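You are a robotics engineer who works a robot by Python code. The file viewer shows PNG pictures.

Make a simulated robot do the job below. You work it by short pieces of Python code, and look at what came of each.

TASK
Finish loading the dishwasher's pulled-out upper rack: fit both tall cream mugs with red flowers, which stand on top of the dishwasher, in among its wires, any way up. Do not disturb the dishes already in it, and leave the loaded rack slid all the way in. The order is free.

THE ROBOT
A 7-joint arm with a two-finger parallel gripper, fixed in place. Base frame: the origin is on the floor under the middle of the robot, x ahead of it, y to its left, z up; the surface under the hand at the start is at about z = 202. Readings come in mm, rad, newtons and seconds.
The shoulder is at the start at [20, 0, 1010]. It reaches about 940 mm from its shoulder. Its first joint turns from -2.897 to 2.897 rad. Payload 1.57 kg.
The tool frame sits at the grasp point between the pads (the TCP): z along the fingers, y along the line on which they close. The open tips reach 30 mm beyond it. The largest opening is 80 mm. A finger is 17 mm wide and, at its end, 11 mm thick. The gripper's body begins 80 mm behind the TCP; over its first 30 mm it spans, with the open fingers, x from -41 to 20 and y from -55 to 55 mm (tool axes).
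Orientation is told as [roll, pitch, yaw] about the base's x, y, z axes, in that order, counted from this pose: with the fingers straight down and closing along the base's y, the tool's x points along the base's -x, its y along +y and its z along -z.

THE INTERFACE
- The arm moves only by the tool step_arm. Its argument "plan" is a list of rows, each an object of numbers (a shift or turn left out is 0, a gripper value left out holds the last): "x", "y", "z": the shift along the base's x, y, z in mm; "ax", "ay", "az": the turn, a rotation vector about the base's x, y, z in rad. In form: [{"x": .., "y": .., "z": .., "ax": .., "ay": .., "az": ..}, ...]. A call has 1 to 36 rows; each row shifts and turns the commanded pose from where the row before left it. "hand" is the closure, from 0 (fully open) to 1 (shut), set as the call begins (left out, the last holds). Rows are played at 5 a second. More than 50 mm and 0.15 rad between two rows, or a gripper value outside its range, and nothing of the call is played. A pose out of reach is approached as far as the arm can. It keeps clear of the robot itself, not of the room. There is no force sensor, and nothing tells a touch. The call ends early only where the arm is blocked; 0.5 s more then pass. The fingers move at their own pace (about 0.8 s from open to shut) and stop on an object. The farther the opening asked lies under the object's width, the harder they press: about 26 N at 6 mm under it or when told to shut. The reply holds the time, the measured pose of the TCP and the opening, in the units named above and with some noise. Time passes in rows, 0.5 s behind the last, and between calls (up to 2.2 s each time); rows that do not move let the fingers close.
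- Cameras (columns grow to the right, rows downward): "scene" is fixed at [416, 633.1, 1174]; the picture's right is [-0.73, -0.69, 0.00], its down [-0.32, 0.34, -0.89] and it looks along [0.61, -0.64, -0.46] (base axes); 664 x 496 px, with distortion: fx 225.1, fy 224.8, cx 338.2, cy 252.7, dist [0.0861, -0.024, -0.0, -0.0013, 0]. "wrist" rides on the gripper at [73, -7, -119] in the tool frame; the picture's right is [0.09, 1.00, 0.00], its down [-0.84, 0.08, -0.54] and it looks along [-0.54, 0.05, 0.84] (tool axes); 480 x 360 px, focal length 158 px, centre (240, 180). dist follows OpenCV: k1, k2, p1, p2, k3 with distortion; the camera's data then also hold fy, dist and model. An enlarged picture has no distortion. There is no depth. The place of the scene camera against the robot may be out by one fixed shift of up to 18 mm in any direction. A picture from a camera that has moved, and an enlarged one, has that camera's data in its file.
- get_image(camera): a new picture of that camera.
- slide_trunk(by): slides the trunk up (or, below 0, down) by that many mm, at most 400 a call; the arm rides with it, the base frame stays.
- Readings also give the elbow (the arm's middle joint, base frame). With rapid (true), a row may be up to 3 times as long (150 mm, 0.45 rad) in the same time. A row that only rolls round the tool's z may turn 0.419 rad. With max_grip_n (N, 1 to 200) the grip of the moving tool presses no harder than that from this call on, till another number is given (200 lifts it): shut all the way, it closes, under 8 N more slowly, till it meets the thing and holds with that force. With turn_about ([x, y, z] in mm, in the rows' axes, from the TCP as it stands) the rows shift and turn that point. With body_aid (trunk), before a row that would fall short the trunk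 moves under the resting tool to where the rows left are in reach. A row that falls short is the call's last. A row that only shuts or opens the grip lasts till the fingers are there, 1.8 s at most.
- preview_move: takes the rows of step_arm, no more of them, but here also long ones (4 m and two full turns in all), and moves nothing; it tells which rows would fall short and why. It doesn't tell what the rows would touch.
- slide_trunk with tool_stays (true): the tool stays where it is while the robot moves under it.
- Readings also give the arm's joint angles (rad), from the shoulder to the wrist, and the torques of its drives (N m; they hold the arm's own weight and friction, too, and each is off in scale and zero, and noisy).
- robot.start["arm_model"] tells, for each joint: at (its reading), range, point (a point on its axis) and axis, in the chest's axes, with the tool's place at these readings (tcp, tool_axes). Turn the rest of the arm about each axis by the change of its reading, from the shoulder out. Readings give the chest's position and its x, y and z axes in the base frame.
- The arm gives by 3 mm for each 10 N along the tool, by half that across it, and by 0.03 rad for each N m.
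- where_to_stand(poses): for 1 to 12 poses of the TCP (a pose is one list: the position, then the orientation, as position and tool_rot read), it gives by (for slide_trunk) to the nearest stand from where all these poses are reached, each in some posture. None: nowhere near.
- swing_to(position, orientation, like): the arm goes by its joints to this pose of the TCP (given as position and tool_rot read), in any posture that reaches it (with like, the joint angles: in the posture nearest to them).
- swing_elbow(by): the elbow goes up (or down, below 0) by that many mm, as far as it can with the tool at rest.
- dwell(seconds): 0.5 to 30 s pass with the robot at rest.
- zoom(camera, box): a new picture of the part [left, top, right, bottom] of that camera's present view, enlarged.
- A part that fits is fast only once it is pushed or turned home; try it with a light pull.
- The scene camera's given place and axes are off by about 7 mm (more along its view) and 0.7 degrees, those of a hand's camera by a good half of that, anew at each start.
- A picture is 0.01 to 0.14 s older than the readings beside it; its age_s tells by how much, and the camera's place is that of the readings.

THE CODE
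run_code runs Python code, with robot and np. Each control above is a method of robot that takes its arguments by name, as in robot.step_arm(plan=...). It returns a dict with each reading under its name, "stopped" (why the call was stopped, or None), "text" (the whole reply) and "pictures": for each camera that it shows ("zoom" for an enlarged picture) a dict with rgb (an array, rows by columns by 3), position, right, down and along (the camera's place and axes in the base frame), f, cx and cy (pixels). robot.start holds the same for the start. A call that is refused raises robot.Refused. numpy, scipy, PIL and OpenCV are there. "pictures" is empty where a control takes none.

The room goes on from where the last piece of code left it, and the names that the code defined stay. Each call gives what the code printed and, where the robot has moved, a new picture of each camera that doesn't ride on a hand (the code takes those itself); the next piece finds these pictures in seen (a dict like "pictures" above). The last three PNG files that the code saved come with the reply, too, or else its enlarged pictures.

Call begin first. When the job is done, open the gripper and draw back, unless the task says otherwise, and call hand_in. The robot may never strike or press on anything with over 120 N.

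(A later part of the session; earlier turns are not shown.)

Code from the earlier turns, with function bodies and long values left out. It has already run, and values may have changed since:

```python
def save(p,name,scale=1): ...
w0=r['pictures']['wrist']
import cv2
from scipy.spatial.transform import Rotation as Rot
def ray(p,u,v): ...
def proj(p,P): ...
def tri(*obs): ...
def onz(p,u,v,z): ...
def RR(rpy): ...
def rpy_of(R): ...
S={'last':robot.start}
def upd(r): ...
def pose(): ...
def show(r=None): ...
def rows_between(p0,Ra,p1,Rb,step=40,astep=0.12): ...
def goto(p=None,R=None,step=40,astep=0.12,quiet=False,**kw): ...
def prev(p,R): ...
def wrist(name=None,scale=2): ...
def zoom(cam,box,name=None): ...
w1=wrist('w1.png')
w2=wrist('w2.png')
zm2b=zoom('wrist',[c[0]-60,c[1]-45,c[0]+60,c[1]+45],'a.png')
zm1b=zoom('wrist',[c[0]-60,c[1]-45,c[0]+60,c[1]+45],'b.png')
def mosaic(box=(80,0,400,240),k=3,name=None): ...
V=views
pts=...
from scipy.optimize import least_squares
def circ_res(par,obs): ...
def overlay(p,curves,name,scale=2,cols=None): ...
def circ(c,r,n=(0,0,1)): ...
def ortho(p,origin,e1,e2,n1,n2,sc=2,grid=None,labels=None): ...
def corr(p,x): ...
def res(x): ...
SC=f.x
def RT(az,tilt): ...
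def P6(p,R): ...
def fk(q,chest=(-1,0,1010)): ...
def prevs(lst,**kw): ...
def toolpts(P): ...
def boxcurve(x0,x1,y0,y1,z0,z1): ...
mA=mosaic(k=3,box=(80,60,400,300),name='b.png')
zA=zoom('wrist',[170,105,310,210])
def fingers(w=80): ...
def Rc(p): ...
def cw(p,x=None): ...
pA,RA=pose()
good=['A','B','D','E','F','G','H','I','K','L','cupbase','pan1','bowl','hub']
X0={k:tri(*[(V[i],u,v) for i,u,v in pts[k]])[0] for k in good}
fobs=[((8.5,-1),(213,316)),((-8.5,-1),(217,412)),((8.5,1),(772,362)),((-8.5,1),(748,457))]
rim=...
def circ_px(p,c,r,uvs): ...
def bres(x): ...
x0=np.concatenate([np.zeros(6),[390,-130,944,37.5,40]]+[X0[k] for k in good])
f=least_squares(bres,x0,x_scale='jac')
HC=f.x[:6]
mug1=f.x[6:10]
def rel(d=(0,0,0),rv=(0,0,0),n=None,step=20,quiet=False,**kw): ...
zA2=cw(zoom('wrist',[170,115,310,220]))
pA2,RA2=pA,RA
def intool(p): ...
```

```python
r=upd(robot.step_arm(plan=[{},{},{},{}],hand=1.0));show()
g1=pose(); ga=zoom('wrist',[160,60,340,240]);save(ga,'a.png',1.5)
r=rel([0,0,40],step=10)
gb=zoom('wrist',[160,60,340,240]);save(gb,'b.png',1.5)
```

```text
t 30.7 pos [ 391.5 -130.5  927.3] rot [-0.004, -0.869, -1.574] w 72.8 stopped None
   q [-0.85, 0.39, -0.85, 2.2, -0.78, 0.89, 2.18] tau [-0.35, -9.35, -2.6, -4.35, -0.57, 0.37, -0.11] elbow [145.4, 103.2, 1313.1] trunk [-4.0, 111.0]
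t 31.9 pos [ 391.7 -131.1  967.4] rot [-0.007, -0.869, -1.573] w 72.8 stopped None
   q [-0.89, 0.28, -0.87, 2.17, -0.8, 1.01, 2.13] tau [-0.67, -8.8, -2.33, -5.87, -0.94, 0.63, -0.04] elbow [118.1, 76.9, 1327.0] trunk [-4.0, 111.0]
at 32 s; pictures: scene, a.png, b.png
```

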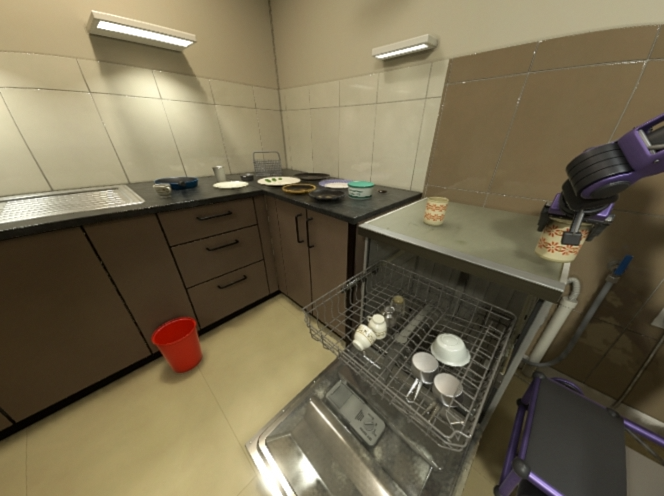

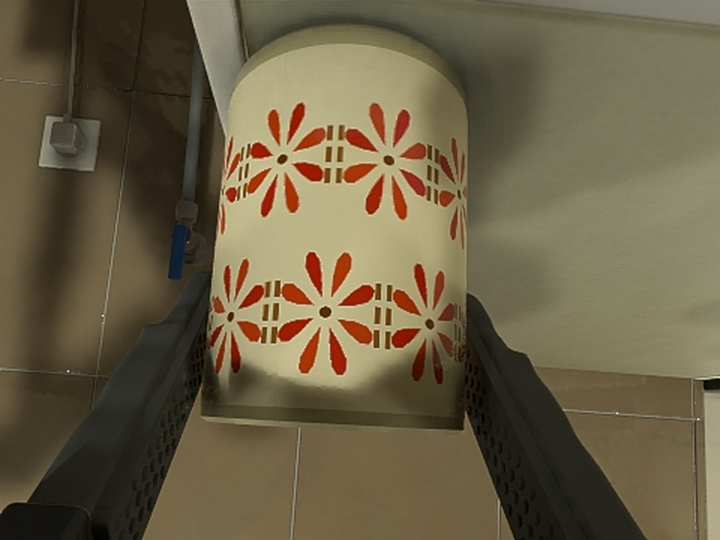

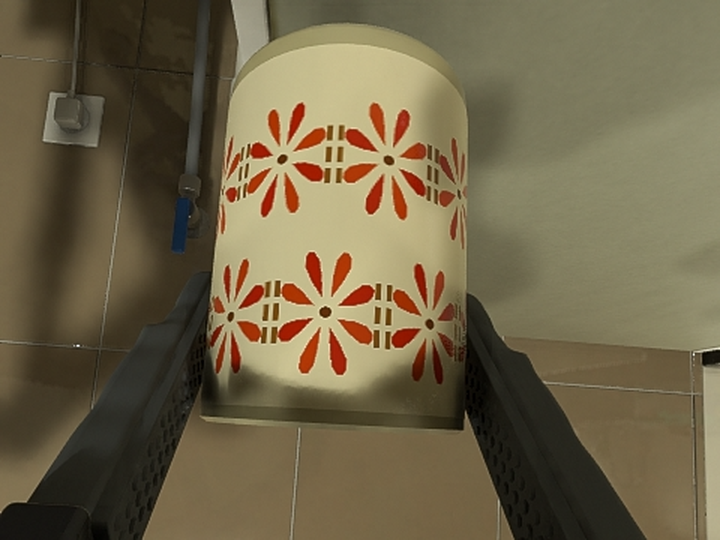

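```python
SL=np.radians(7.5);Rs=Rot.from_euler('y',SL).as_matrix();nS=Rs@[0,0,1.]
path=[([470,60,990],RT(-70,50)),([600,130,960],RT(-30,50)),([720,130,880],RT(5,50)),([820,90,780],Rs@RT(5,50))]
prevs(path+[([839.7,75,630],Rs@RT(5,50))])
for p,R in path[:3]:
    r=goto(p,R,step=30,astep=0.1)
    if r['stopped']:break
wrist('a.png');
```

```text
every row is in reach
t 33.8 pos [470.2  60.8 990.3] rot [-0.004, -0.877, -1.219] w 72.8 stopped None
   q [-1.05, 0.39, -0.65, 1.89, -0.72, 1.13, 2.03] tau [0.54, -12.47, -2.56, -6.69, -0.92, 0.41, -0.1] elbow [119.1, 133.6, 1310.4] trunk [-4.0, 111.0]
t 35.6 pos [600.4 131.1 957.8] rot [0.0, -0.874, -0.516] w 72.8 stopped None
   q [-0.92, 0.51, -0.59, 1.81, -0.92, 0.54, 1.71] tau [-0.4, -16.35, -3.58, -6.7, -0.69, 0.05, -0.05] elbow [156.8, 149.0, 1288.7] trunk [-4.0, 111.0]
t 37.5 pos [719.  127.1 880.9] rot [0.002, -0.866, 0.086] w 72.8 stopped None
   q [-0.53, 0.75, -0.45, 1.62, -1.17, -0.13, 1.46] tau [0.05, -21.28, -4.01, -6.54, 0.2, -0.03, -0.06] elbow [261.5, 118.3, 1231.7] trunk [-4.0, 111.0]
at 37 s; pictures: scene, a.png
```

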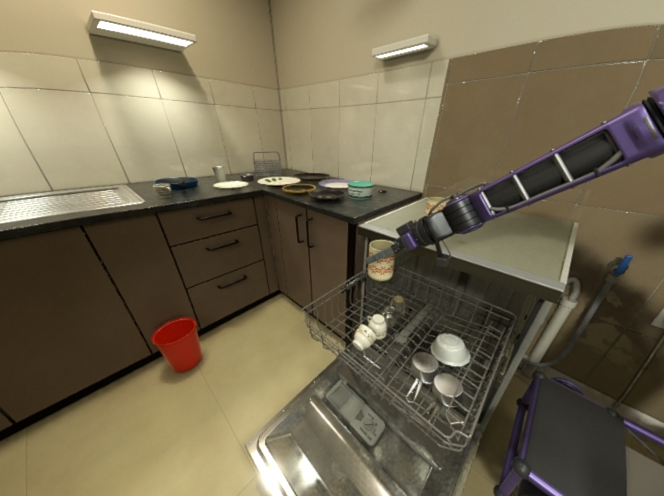

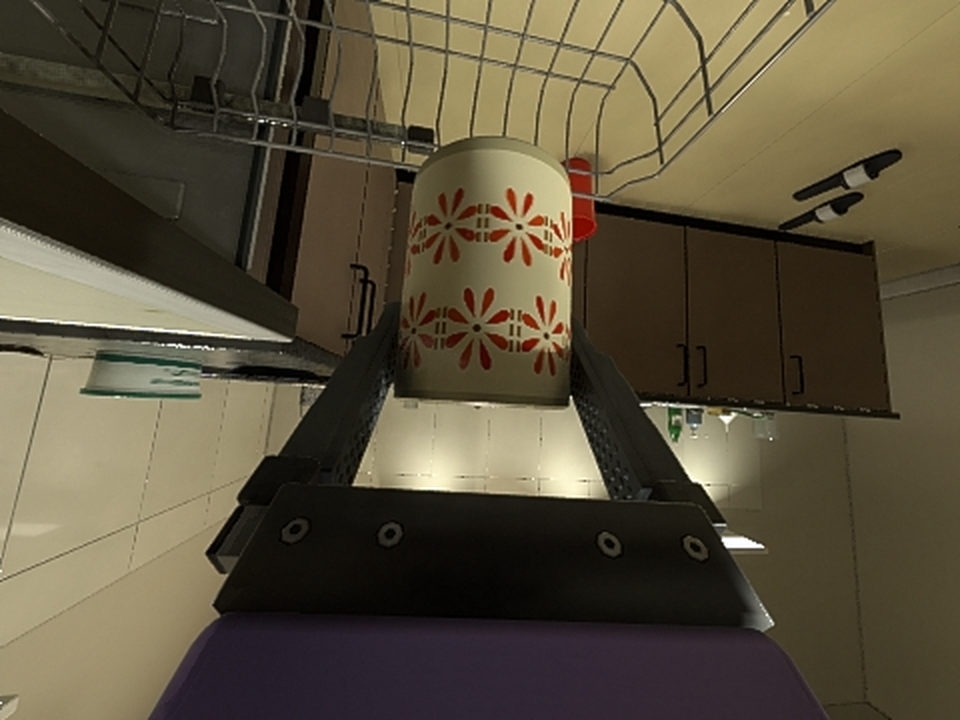

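```python
Rp=Rs@RT(5,50)
r=goto([825,85,780],Rp,step=20,astep=0.06)
r=goto([838,75,700],Rp,step=15,astep=0.06)
def mugcurves(off=74.5,Rg=None):
    p,R=pose(); Rg=RT(0,50) if Rg is None else Rg
    n=R@(Rg.T@[0,0,1.]); b=p-off*n
    return b,n,[circ(b,33.5,n),circ(b+95.5*n,37,n)]
def rackcurves(dy=0):
    prof=[(752,555),(764,555),(776,564),(887,548),(893,578),(888,619),(899,635),(900,658)]
    return [[(x,y+dy,z) for x,z in prof] for y in (20.5,57,93,129.5,166,202,238)]
def look(tgt=None):
    b,n,cs=mugcurves();print('base',b,n*100)
    m=cw(mosaic(k=3,box=(80,0,400,240)))
    ex=[circ(tgt,33.5,nS)] if tgt is not None else []
    overlay(m,cs+ex+rackcurves(),'a.png',1,cols=['lime','lime']+['magenta']*len(ex)+['cyan']*7)
    sz=corr(zoom('scene',[310,235,450,365]),SC)
    overlay(sz,cs+ex,'b.png',1.5,cols=['lime','lime','magenta'])
look([830,75,556.6])
```

```text
t 39.5 pos [825.4  88.2 780. ] rot [0.017, -0.748, 0.075] w 72.8 stopped None
   q [0.14, 1.22, 0.56, 0.99, -1.12, 0.4, 0.71] tau [0.59, -25.47, 3.66, -6.7, -0.26, -0.81, -0.06] elbow [365.9, -28.9, 1085.8] trunk [-4.0, 111.0]
t 41.3 pos [837.3  72.  701.8] rot [0.011, -0.741, 0.078] w 72.8 stopped None
   q [0.12, 1.4, 0.55, 0.82, -1.1, 0.36, 0.64] tau [0.24, -26.74, 3.55, -6.37, -0.17, -0.65, -0.1] elbow [381.0, -24.9, 1017.2] trunk [-4.0, 111.0]
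base [827.5  71.8 627.9] [13.1  0.3 99.1]
at 41 s; pictures: scene, a.png, b.png
```

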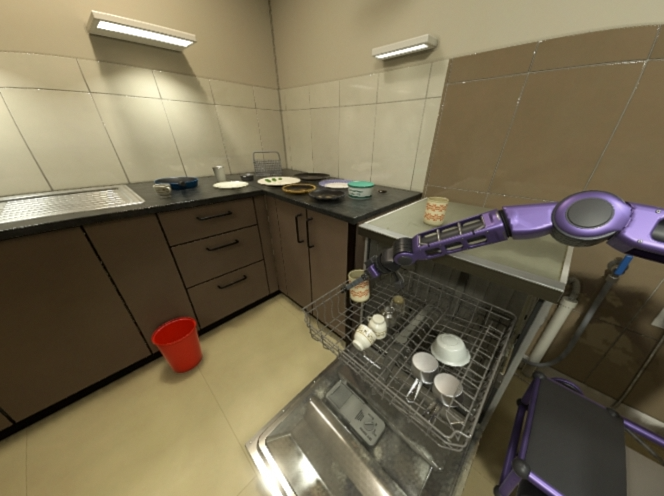

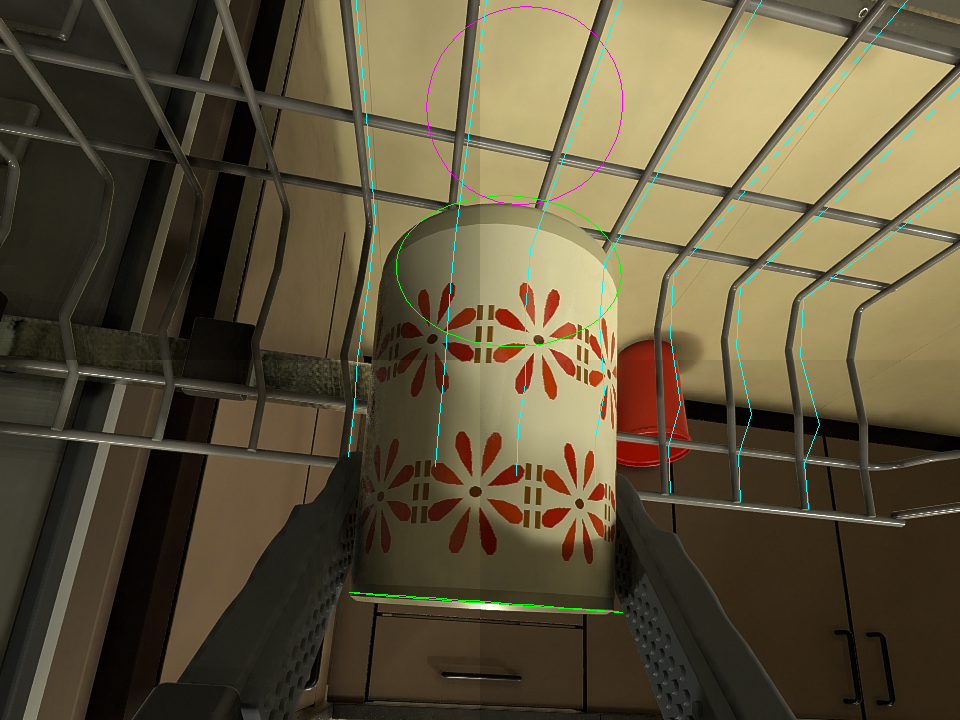

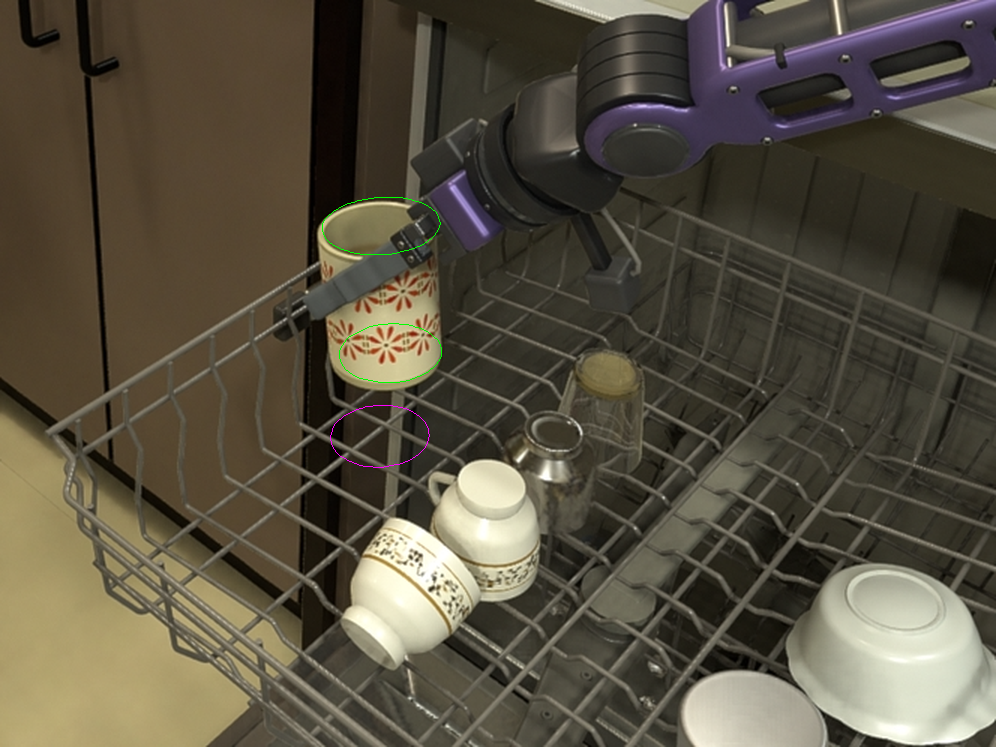

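```python
def clear_top():
    r=S['last'];pts_=fk(r['joint angles'],r['chest position'])[2]
    segs=[(pts_[1],pts_[3]),(pts_[3],pts_[5]),(pts_[5],np.array(r['position']))];o=[]
    for a,b in segs:
        P=a+np.linspace(0,1,40)[:,None]*(b-a)
        d=np.linalg.norm(P-np.clip(P,[345,-650,805],[950,-45,853]),axis=1);o.append(round(d.min()))
    print('axis clearance to top: upper,fore,hand',o)
clear_top()
r=rel([1,2,-28],step=8);clear_top()
r=rel([1,1,-28],step=8);clear_top()
look([830,75,556.6])
```

```text
axis clearance to top: upper,fore,hand [163, 98, 105]
t 42.4 pos [839.1  74.1 672.6] rot [0.013, -0.741, 0.078] w 72.8 stopped None
   q [0.1, 1.47, 0.54, 0.76, -1.1, 0.34, 0.62] tau [-0.18, -26.42, 2.91, -6.99, -0.17, -0.77, -0.13] elbow [382.1, -20.3, 994.0] trunk [-4.0, 111.0]
axis clearance to top: upper,fore,hand [144, 88, 105]
t 43.6 pos [839.6  76.5 644.9] rot [0.011, -0.741, 0.078] w 72.8 stopped None
   q [0.08, 1.55, 0.55, 0.67, -1.09, 0.34, 0.58] tau [-0.49, -25.85, 3.31, -6.71, -0.16, -0.75, -0.07] elbow [382.3, -13.1, 968.3] trunk [-4.0, 111.0]
axis clearance to top: upper,fore,hand [118, 79, 106]
base [829.8  76.3 571. ] [13.1  0.3 99.1]
at 44 s; pictures: scene, a.png, b.png
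```

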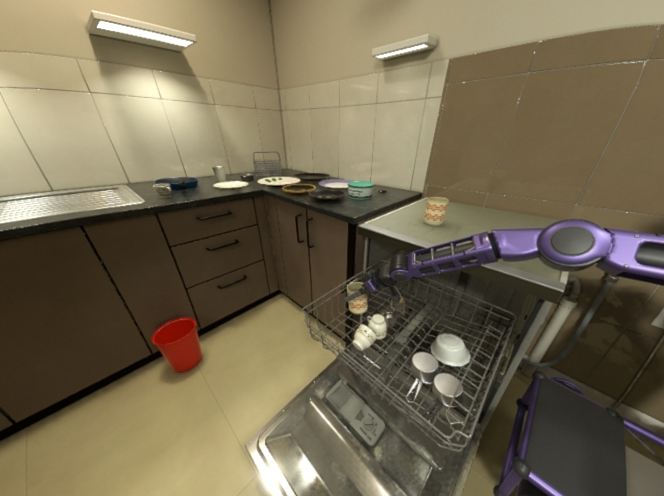

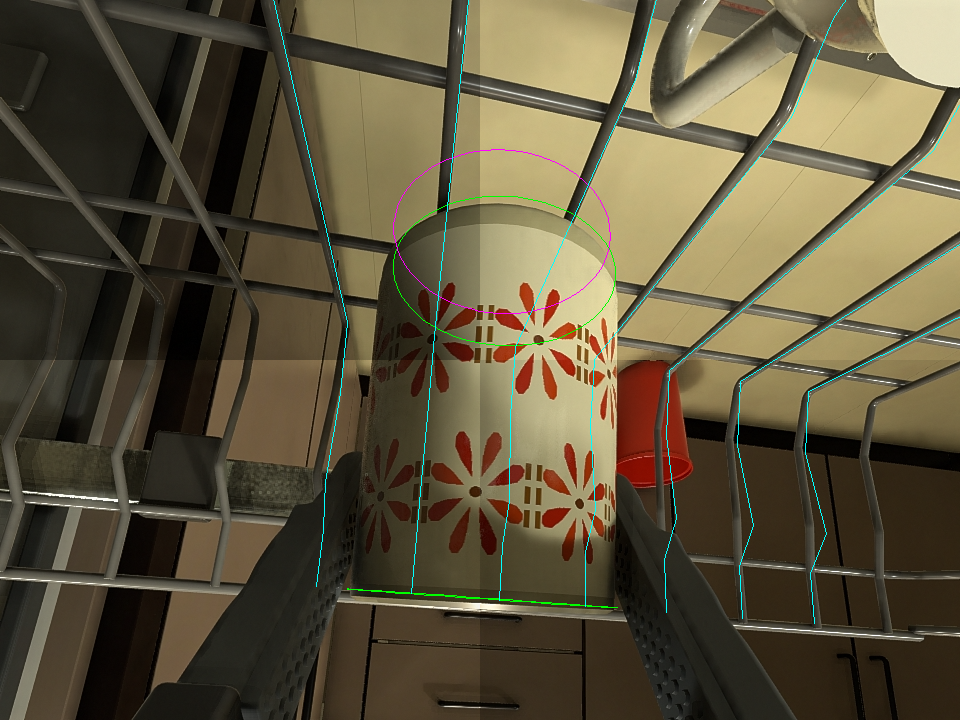

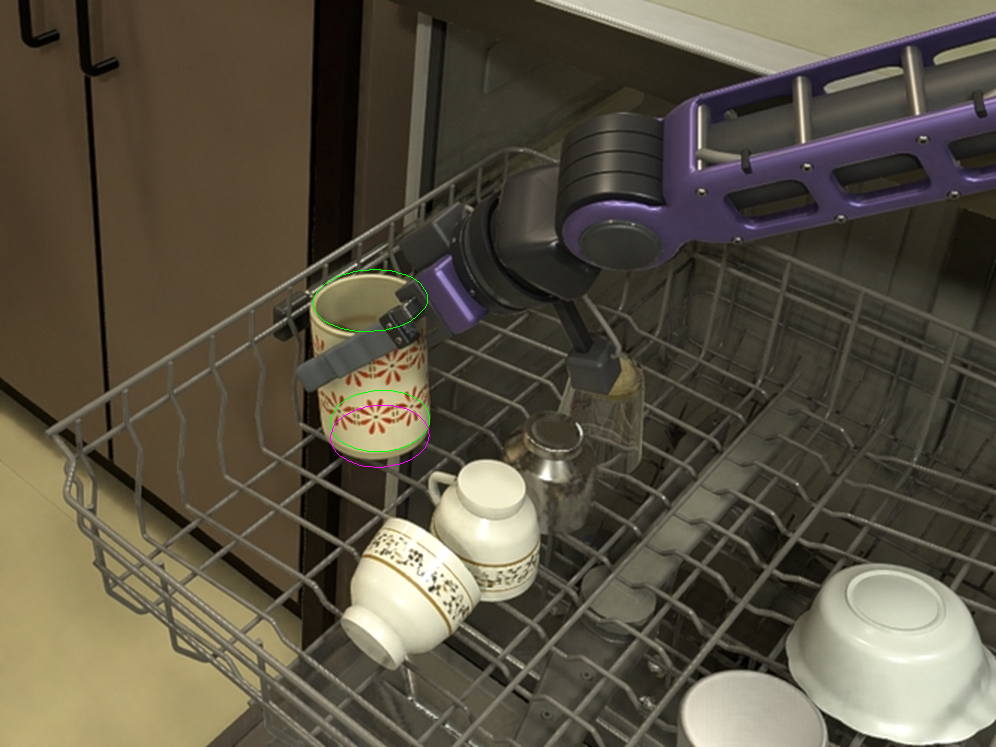

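```python
def flow(a,b,box):
    l,t,r_,bt=box
    A=cv2.cvtColor(a['rgb'][t:bt,l:r_].astype(np.uint8),cv2.COLOR_RGB2GRAY).astype(np.float32);B=cv2.cvtColor(b['rgb'][t:bt,l:r_].astype(np.uint8),cv2.COLOR_RGB2GRAY).astype(np.float32)
    A=(A-A.mean())/A.std();B=(B-B.mean())/B.std()
    W=np.eye(2,3,dtype=np.float32)
    try:
        cc,W=cv2.findTransformECC(A,B,W,cv2.MOTION_TRANSLATION,(3,100,1e-5),None,5);return W[:,2]
    except Exception as e: return np.array([np.nan,np.nan])
def avgtau(n=4):
    T=[];P=[]
    for i in range(n):
        r=robot.get_image(camera='wrist')
        if 'joint torques' in r: T.append(r['joint torques']);P.append(r['position'])
    return (np.mean(T,0),np.mean(P,0)) if T else (None,None)
ZB=[160,20,320,140]
r=rel([0,-0.5,-8],step=4)
za=zoom('wrist',ZB);log=[za]
for i in range(4):
    r=rel([0,0,-2],n=1,quiet=True)
    zb=zoom('wrist',ZB);log.append(zb)
    print(r['position'],r['joint torques'],'mug',flow(log[0],zb,(170,200,340,330)),'wire',flow(log[-2],zb,(180,0,340,80)))
save(zb,'a.png',2)
```

```text
t 44.6 pos [839.4  75.5 637.1] rot [0.011, -0.739, 0.08] w 72.8 stopped None
   q [0.08, 1.57, 0.55, 0.64, -1.08, 0.34, 0.56] tau [-0.53, -26.95, 2.3, -6.18, -0.31, -0.95, -0.06] elbow [377.8, -9.6, 953.1] trunk [-4.0, 111.0]
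[840.6, 75.6, 634.4] [-0.08, -26.05, 3.07, -6.84, -0.14, -0.77, -0.09] mug [-0.  0.] wire [-0.2  3.9]
[841.3, 75.5, 634.9] [-0.64, -25.63, 2.39, -5.84, -0.17, -0.76, -0.02] mug [0.  0.1] wire [0.8 0.7]
[841.4, 75.7, 634.7] [-0.93, -21.94, 2.2, -4.84, 0.05, -0.37, -0.13] mug [0.2 0.3] wire [-0.9 -0.5]
[841.2, 75.4, 634.5] [0.24, -19.35, 2.47, -3.5, 0.05, -0.01, -0.17] mug [0.3 0.4] wire [0.3 1. ]
at 46 s; pictures: scene, a.png
```

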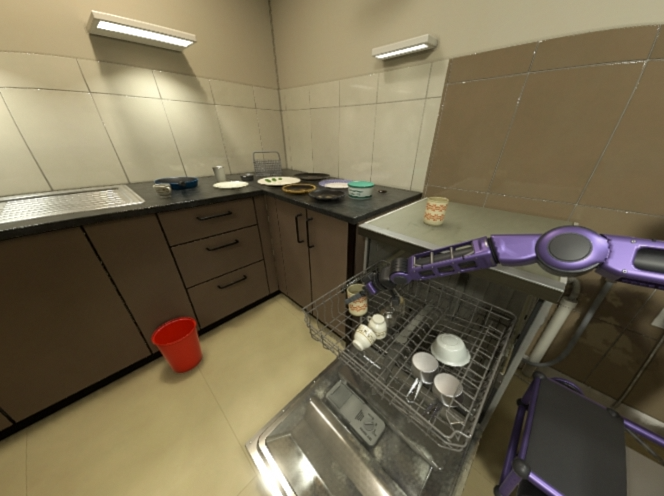

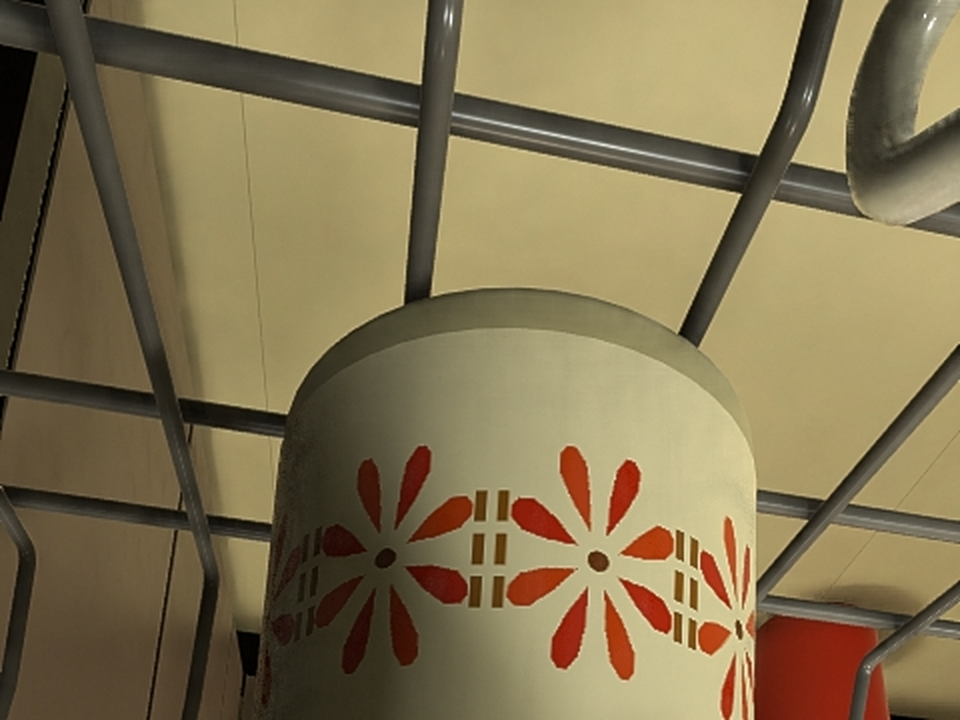

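```python
r=rel([0,0,3.5],n=1)
r=upd(robot.step_arm(plan=[{},{},{}],hand=0.0));show()
zc=zoom('wrist',ZB);print('mug',flow(zb,zc,(170,200,340,330)))
save(mosaic(k=3,box=(80,0,400,240)),'a.png')
save(zoom('scene',[325,265,405,345]),'b.png')
```

```text
t 46.7 pos [841.4  75.5 634.5] rot [0.009, -0.744, 0.078] w 72.8 stopped None
   q [0.08, 1.58, 0.55, 0.63, -1.08, 0.33, 0.56] tau [-1.39, -23.92, 2.16, -4.21, -0.09, -0.32, 0.01] elbow [379.7, -8.0, 952.4] trunk [-4.0, 111.0]
t 47.7 pos [840.1  75.3 632.7] rot [0.014, -0.74, 0.075] w 80.0 stopped None
   q [0.08, 1.58, 0.56, 0.63, -1.07, 0.33, 0.56] tau [0.07, -25.4, 2.45, -5.54, -0.15, -0.57, -0.05] elbow [380.5, -7.5, 952.2] trunk [-4.0, 111.0]
mug [-5.9  5.6]
at 48 s; pictures: scene, a.png, b.png
```

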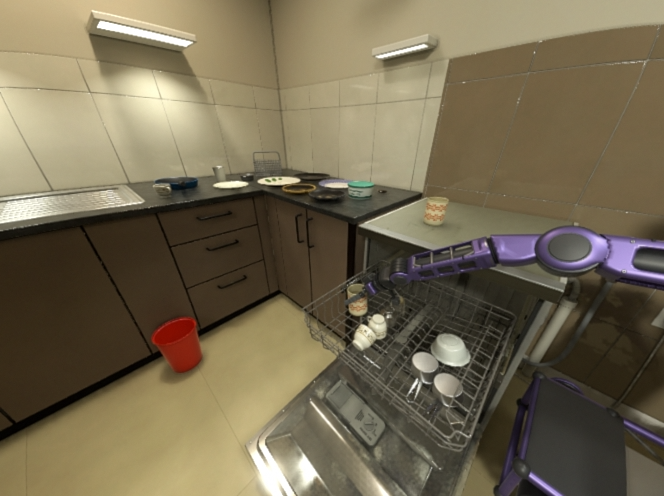

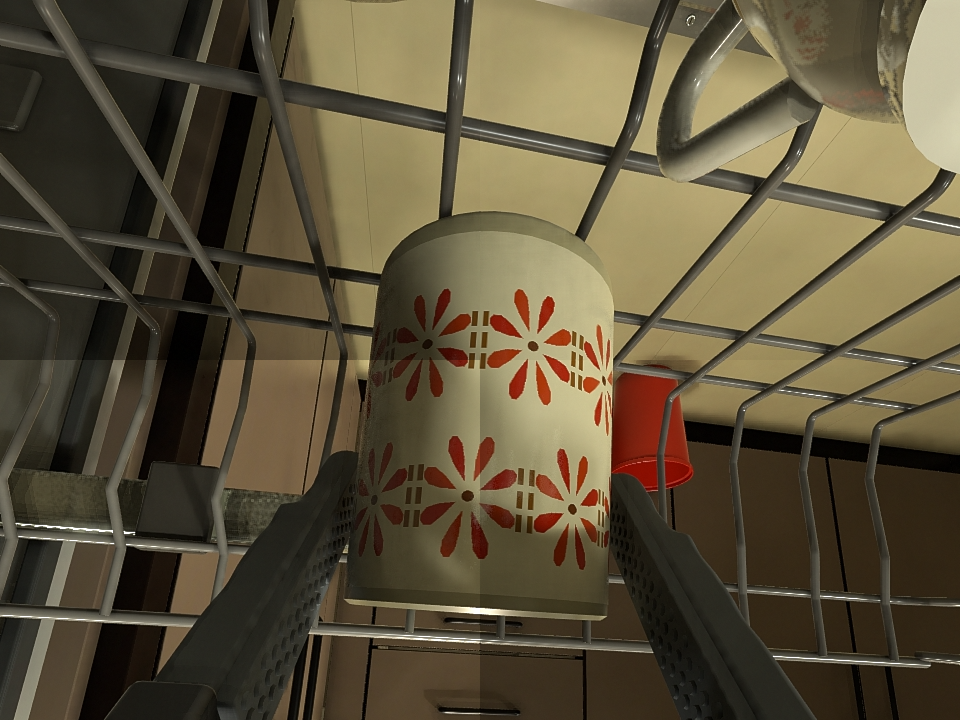

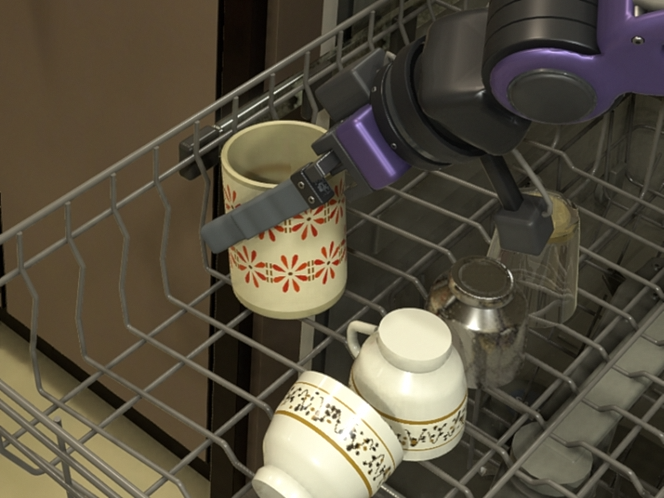

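```python
p,R=pose()
r=rel(-R[:,1]*1.0,n=1,quiet=True)
r=rel(-R[:,2]*40,step=8)
save(mosaic(k=3,box=(80,0,400,240)),'a.png')
r=rel(-R[:,2]*50+[0,0,20],step=15);clear_top()
m1=cw(mosaic(k=3,box=(80,0,400,240),name='b.png'))
save(zoom('scene',[325,265,405,345]),'c.png')
```

```text
t 49.7 pos [813.5  71.8 661.9] rot [0.012, -0.742, 0.077] w 80.0 stopped None
   q [0.08, 1.36, 0.36, 0.96, -1.2, 0.21, 0.9] tau [0.57, -23.64, 2.07, -6.17, -0.03, -0.34, -0.12] elbow [377.7, -14.3, 1023.2] trunk [-4.0, 111.0]
t 51.1 pos [778.1  68.4 717.2] rot [0.015, -0.741, 0.077] w 80.0 stopped None
   q [-0.02, 1.13, 0.13, 1.25, -1.23, 0.07, 1.15] tau [0.32, -23.43, 0.85, -6.35, -0.01, -0.24, -0.06] elbow [361.5, 7.6, 1108.3] trunk [-4.0, 111.0]
axis clearance to top: upper,fore,hand [244, 104, 102]
at 51 s; pictures: scene, a.png, b.png, c.png
```

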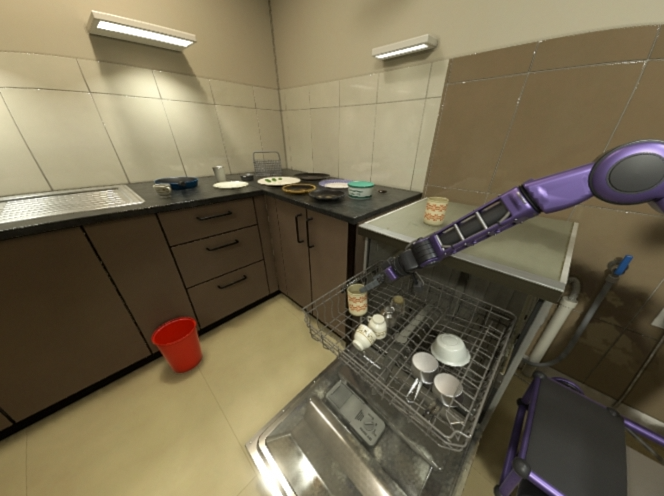

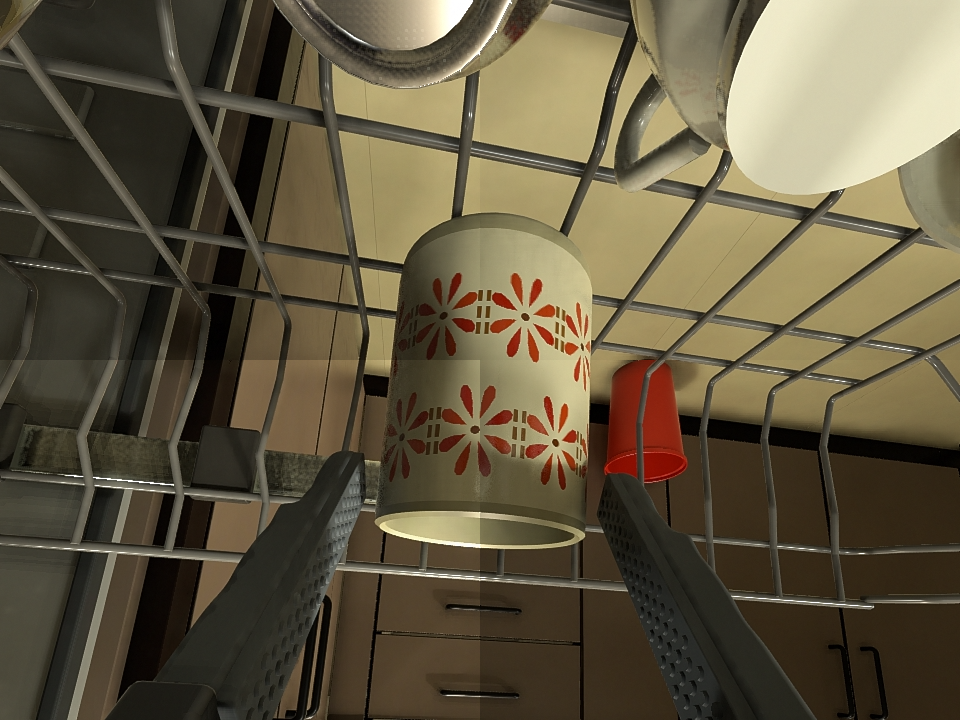

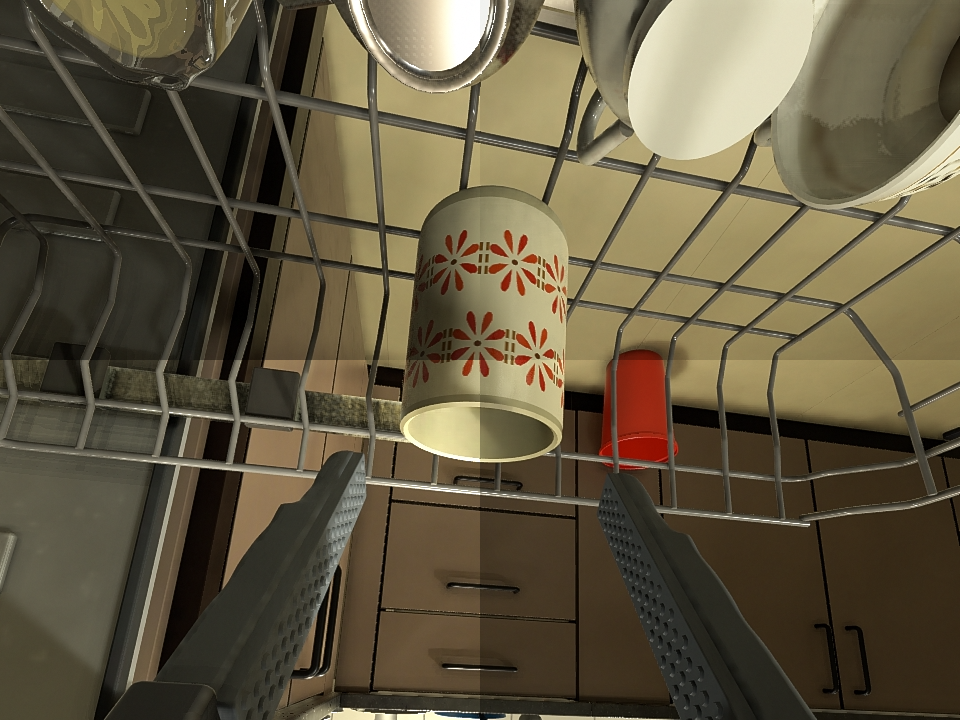

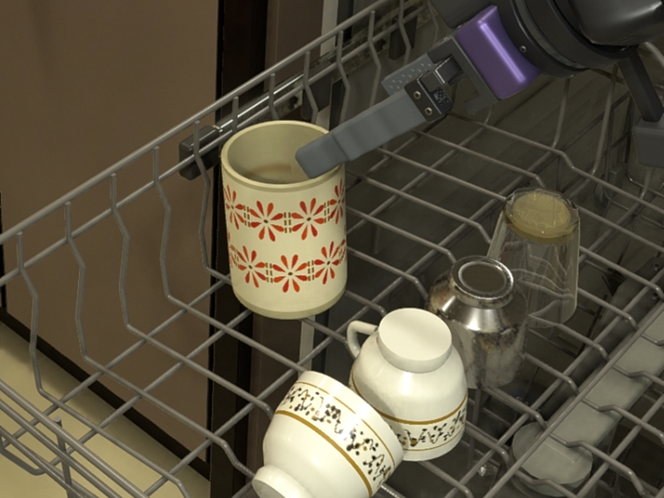

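```python
AZ=-55;u=np.array([np.cos(np.radians(AZ)),np.sin(np.radians(AZ)),0])
rim2=[(cw(zm2b),[(135,200),(190,147),(200,274),(160,250)]),(cw(w2),[(233/2,365/2),(277/2,402/2),(262/2,346/2)]),(cw(mA),[(804,388),(904,389)]),(cw(w0),[(68/2,462/2),(118/2,486/2)])]
f=least_squares(lambda x:np.concatenate([circ_px(p,x[:3],x[3],np.array(uv,float))/0.004 for p,uv in rim2]+[[(x[2]-947.5)/2,(x[3]-37)/1]]),[742,-269,947,37]);print(f.x,f.fun)
mug2=f.x.copy()
path=[([740,110,860],RT(-10,46)),([690,40,990],RT(-35,50)),(np.r_[mug2[:2],975]-130*u,RT(AZ,50))]
prevs(path+[(np.r_[mug2[:2],926.5],RT(AZ,50))])
for p,R in path:
    r=goto(p,R,step=30,astep=0.1);clear_top()
    if r['stopped']:break
zC=zoom('wrist',[170,85,310,190]);overlay(cw(zC),fingers(81.8)+[circ(mug2[:3],mug2[3])],'a.png',2)
```

```text
[ 749.7 -273.8  943.5   37.3] [ 0.  -0.2  1.2  1.2  0.2 -0.8  0.9  0.7  0.3 -2.  -1.2 -2.   0.3]
every row is in reach
t 52.8 pos [739.1 109.  864.4] rot [0.002, -0.803, -0.176] w 80.0 stopped None
   q [-0.3, 0.8, -0.09, 1.46, -1.07, 0.28, 1.39] tau [0.39, -20.58, -0.62, -6.85, -0.2, -0.2, -0.1] elbow [293.4, 80.0, 1211.2] trunk [-4.0, 111.0]
axis clearance to top: upper,fore,hand [321, 247, 154]
t 54.4 pos [693.7  40.2 988. ] rot [-0.007, -0.874, -0.608] w 80.0 stopped None
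   q [-0.37, 0.58, -0.16, 1.5, -0.96, 0.68, 1.53] tau [0.46, -19.02, -1.07, -6.93, -0.45, -0.05, -0.07] elbow [233.3, 77.1, 1270.4] trunk [-4.0, 111.0]
axis clearance to top: upper,fore,hand [346, 335, 160]
t 56.3 pos [ 674.4 -166.8  972.7] rot [0.004, -0.869, -0.96] w 80.0 stopped None
   q [-0.13, 0.62, -0.26, 1.49, -0.9, 0.66, 1.55] tau [-0.43, -17.9, -2.14, -6.52, -0.57, 0.03, -0.05] elbow [257.2, 20.2, 1260.3] trunk [-4.0, 111.0]
axis clearance to top: upper,fore,hand [338, 265, 120]
at 56 s; pictures: scene, a.png
```

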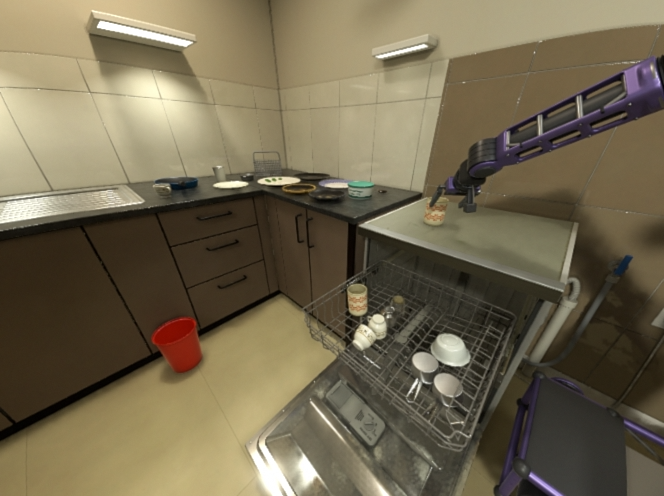

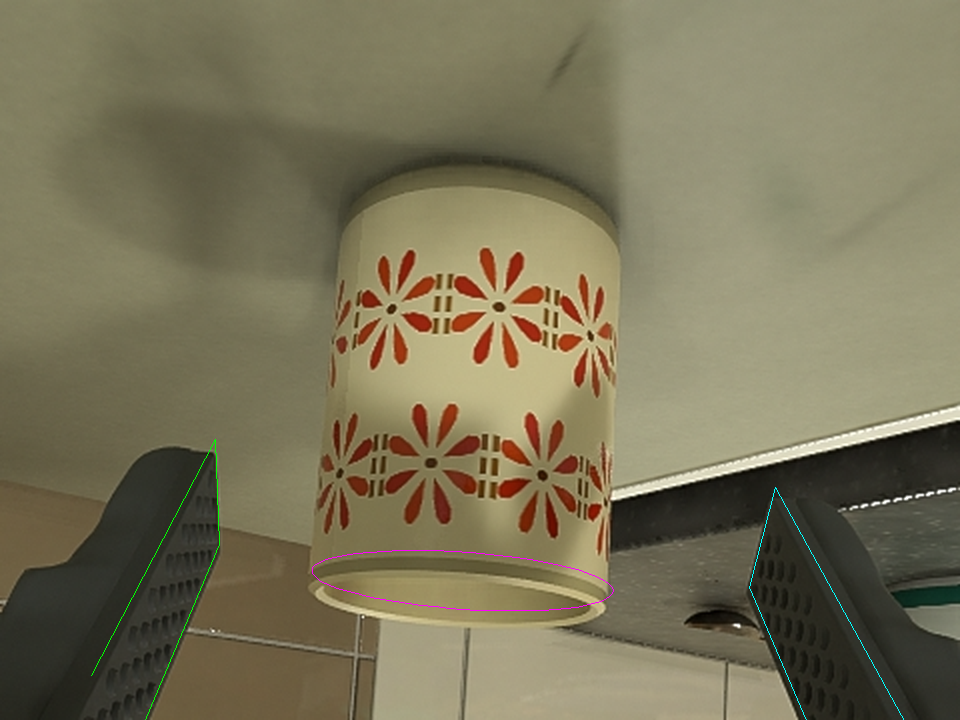

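```python
r=goto(np.r_[mug2[:2],926.5]-52*u,RT(AZ,50),step=15)
zC2=zoom('wrist',[170,115,310,220]);save(zC2,'a.png',2)
```

```text
t 58.1 pos [ 718.7 -230.5  928.1] rot [0.001, -0.876, -0.963] w 80.0 stopped None
   q [0.0, 0.81, -0.25, 1.28, -0.86, 0.59, 1.46] tau [0.83, -21.63, -1.66, -7.34, -0.33, -0.09, -0.12] elbow [306.3, -8.4, 1211.5] trunk [-4.0, 111.0]
at 58 s; pictures: scene, a.png
```

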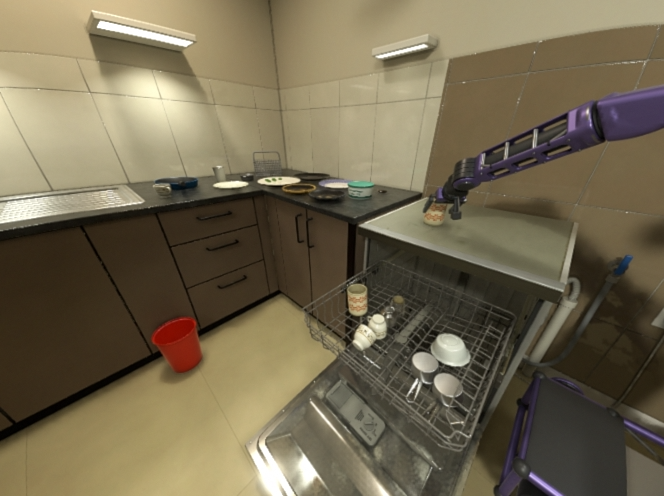

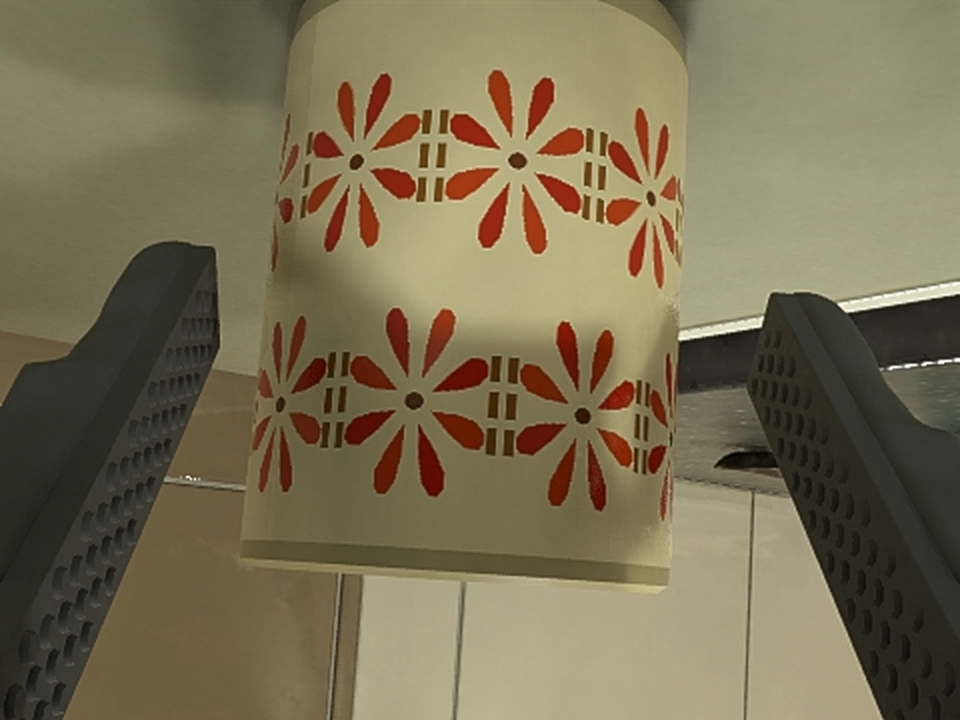

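```python
p,R=pose()
r=rel(-1.6*R[:,1]+[0,0,-2]+14*u,step=8)
r=rel(12*u,step=8)
save(zoom('wrist',[170,115,310,220]),'a.png',2)
```

```text
t 58.9 pos [ 725.9 -243.7  925.7] rot [0.001, -0.876, -0.963] w 80.0 stopped None
   q [0.04, 0.84, -0.23, 1.23, -0.84, 0.6, 1.43] tau [-0.46, -22.43, -2.06, -6.65, -0.56, -0.22, -0.03] elbow [311.9, -18.8, 1200.4] trunk [-4.0, 111.0]
t 59.9 pos [ 732.9 -253.1  925.3] rot [0.001, -0.876, -0.963] w 80.0 stopped None
   q [0.06, 0.87, -0.22, 1.19, -0.83, 0.61, 1.4] tau [-0.41, -22.32, -1.82, -7.33, -0.5, -0.14, -0.06] elbow [314.0, -23.9, 1193.1] trunk [-4.0, 111.0]
at 60 s; pictures: scene, a.png
```

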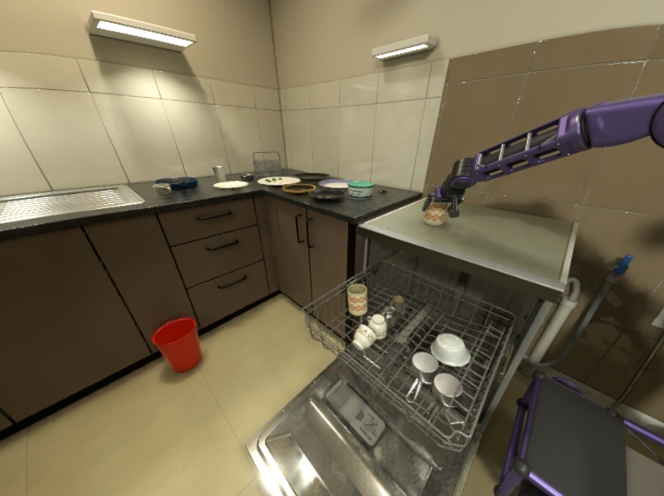

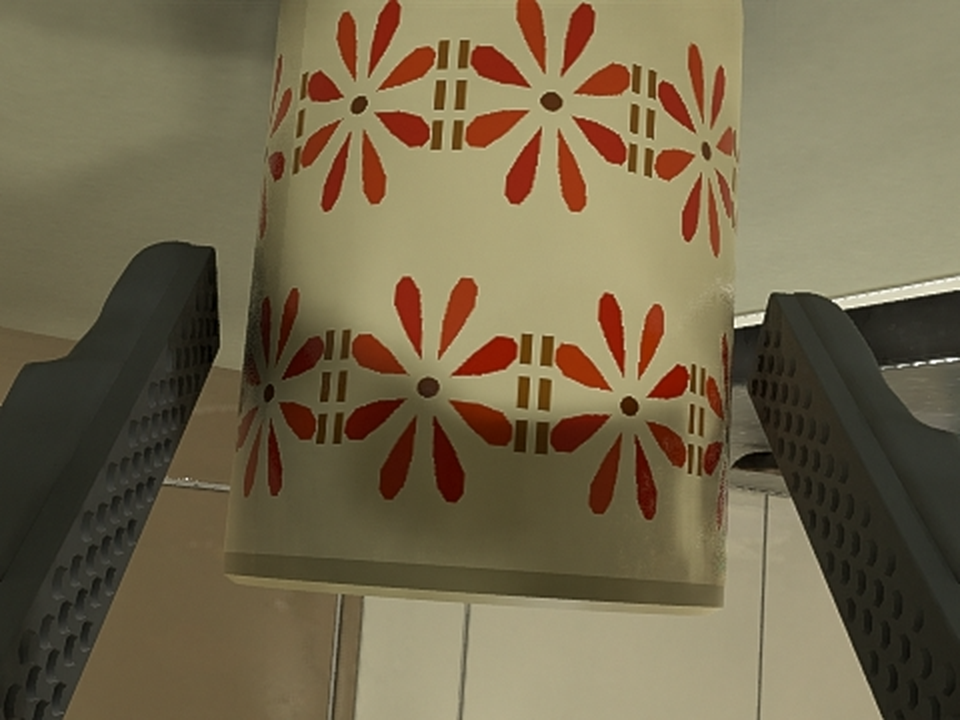

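```python
r=rel(27*u+0.5*R[:,1],step=8)
save(zoom('wrist',[160,115,320,235]),'a.png',1.5)
r=upd(robot.step_arm(plan=[{},{},{},{}],hand=1.0));show()
g2=pose(); ga2=zoom('wrist',[160,60,340,240]);save(ga2,'b.png',1.5)
r=rel([0,0,50],step=10)
gb2=zoom('wrist',[160,60,340,240]);save(gb2,'c.png',1.5)
```

```text
t 61.2 pos [ 747.  -276.9  925.2] rot [0.001, -0.876, -0.963] w 80.0 stopped None
   q [0.12, 0.93, -0.18, 1.07, -0.79, 0.63, 1.31] tau [-0.59, -22.75, -1.86, -6.98, -0.55, -0.31, -0.05] elbow [326.7, -41.4, 1177.5] trunk [-4.0, 111.0]
t 62.3 pos [ 747.2 -276.4  925. ] rot [-0.003, -0.876, -0.96] w 71.9 stopped None
   q [0.12, 0.93, -0.18, 1.07, -0.79, 0.63, 1.31] tau [0.11, -22.67, -1.94, -7.33, -0.52, -0.24, -0.06] elbow [326.7, -41.4, 1177.5] trunk [-4.0, 111.0]
t 63.7 pos [ 746.5 -273.3  974.6] rot [-0.002, -0.877, -0.961] w 71.9 stopped None
   q [0.14, 0.87, -0.14, 1.02, -0.74, 0.71, 1.21] tau [-0.38, -23.83, -2.0, -8.26, -0.88, -0.53, -0.02] elbow [315.4, -47.1, 1193.2] trunk [-4.0, 111.0]
at 64 s; pictures: scene, a.png, b.png, c.png
```

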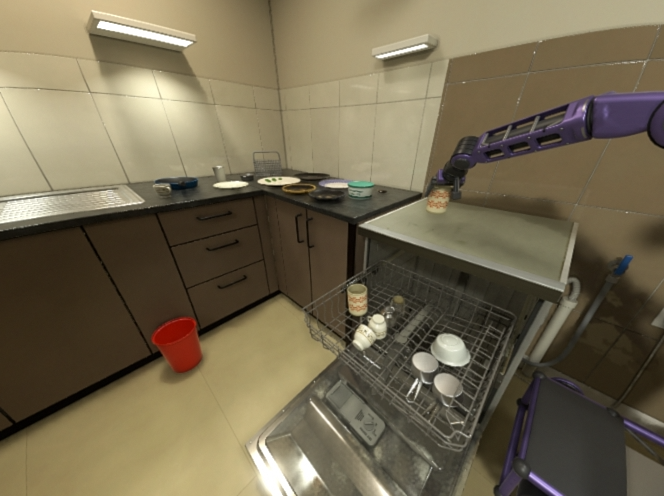

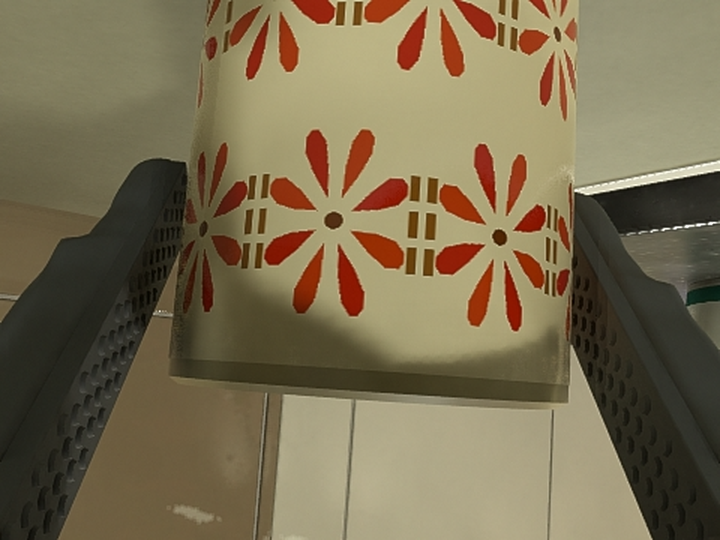

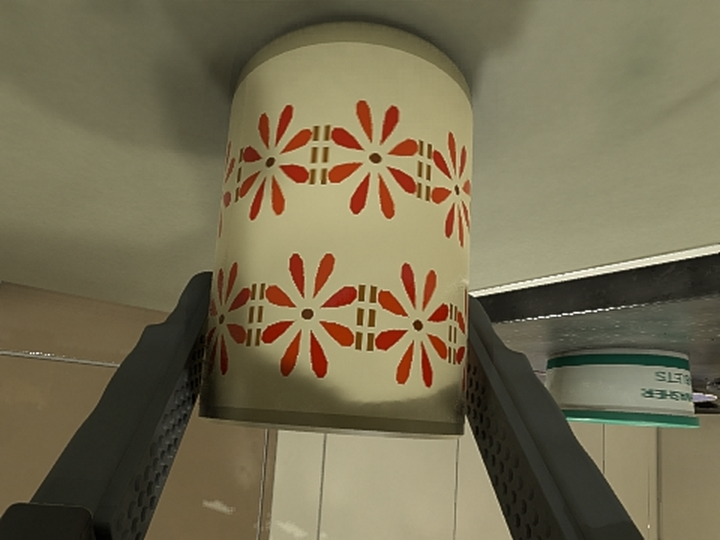

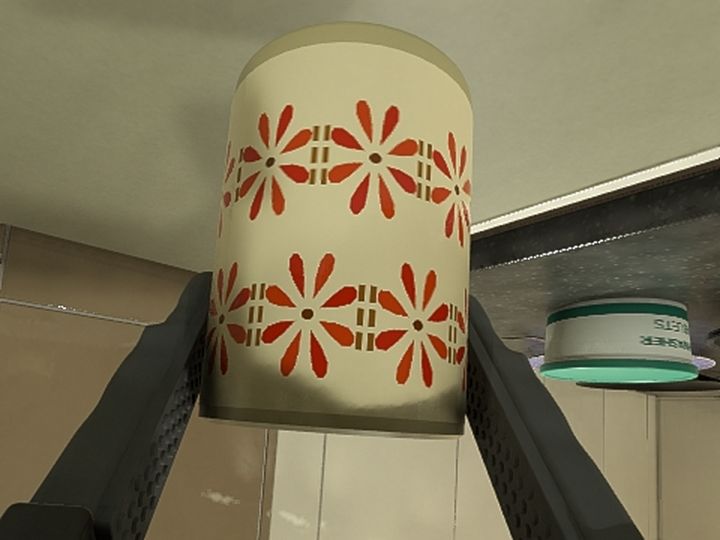

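```python
Rp2=Rs@RT(10,50)
path=[([700,-20,990],RT(-35,50)),([730,170,930],RT(0,50)),([822,184,780],Rp2),([838,184,705],Rp2)]
prevs(path+[([840,184,628],Rp2)])
for p,R in path:
    r=goto(p,R,step=22,astep=0.07);clear_top()
    if r['stopped']:break
look([830,183,559])
```

```text
every row is in reach
t 66.6 pos [699.9 -21.4 991.6] rot [-0.004, -0.872, -0.61] w 71.9 stopped None
   q [-0.24, 0.56, -0.14, 1.52, -0.97, 0.59, 1.46] tau [-1.24, -19.99, -0.79, -8.5, -0.67, -0.26, -0.08] elbow [237.1, 49.3, 1274.9] trunk [-4.0, 111.0]
axis clearance to top: upper,fore,hand [346, 308, 141]
t 69.0 pos [730.2 171.  929.7] rot [0.003, -0.873, -0.001] w 71.9 stopped None
   q [-0.33, 0.69, -0.04, 1.49, -1.09, 0.24, 1.3] tau [0.16, -21.44, -0.04, -7.76, -0.24, -0.45, -0.12] elbow [263.8, 79.0, 1243.2] trunk [-4.0, 111.0]
axis clearance to top: upper,fore,hand [337, 308, 229]
t 71.2 pos [823.  183.7 781.4] rot [0.029, -0.749, 0.15] w 71.9 stopped None
   q [-0.04, 1.24, 0.47, 0.89, -0.95, 0.41, 0.62] tau [-0.26, -26.3, 2.46, -7.13, -0.33, -0.82, -0.01] elbow [369.9, 27.6, 1074.9] trunk [-4.0, 111.0]
axis clearance to top: upper,fore,hand [219, 207, 213]
t 73.1 pos [838.1 182.7 704.4] rot [0.038, -0.739, 0.153] w 71.9 stopped None
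   q [-0.06, 1.47, 0.52, 0.64, -0.91, 0.41, 0.49] tau [-0.08, -26.58, 2.35, -7.1, -0.32, -0.92, 0.0] elbow [378.0, 38.7, 994.3] trunk [-4.0, 111.0]
axis clearance to top: upper,fore,hand [163, 158, 197]
base [828.  183.  630.6] [13.6 -0.4 99.1]
at 73 s; pictures: scene, a.png, b.png
```

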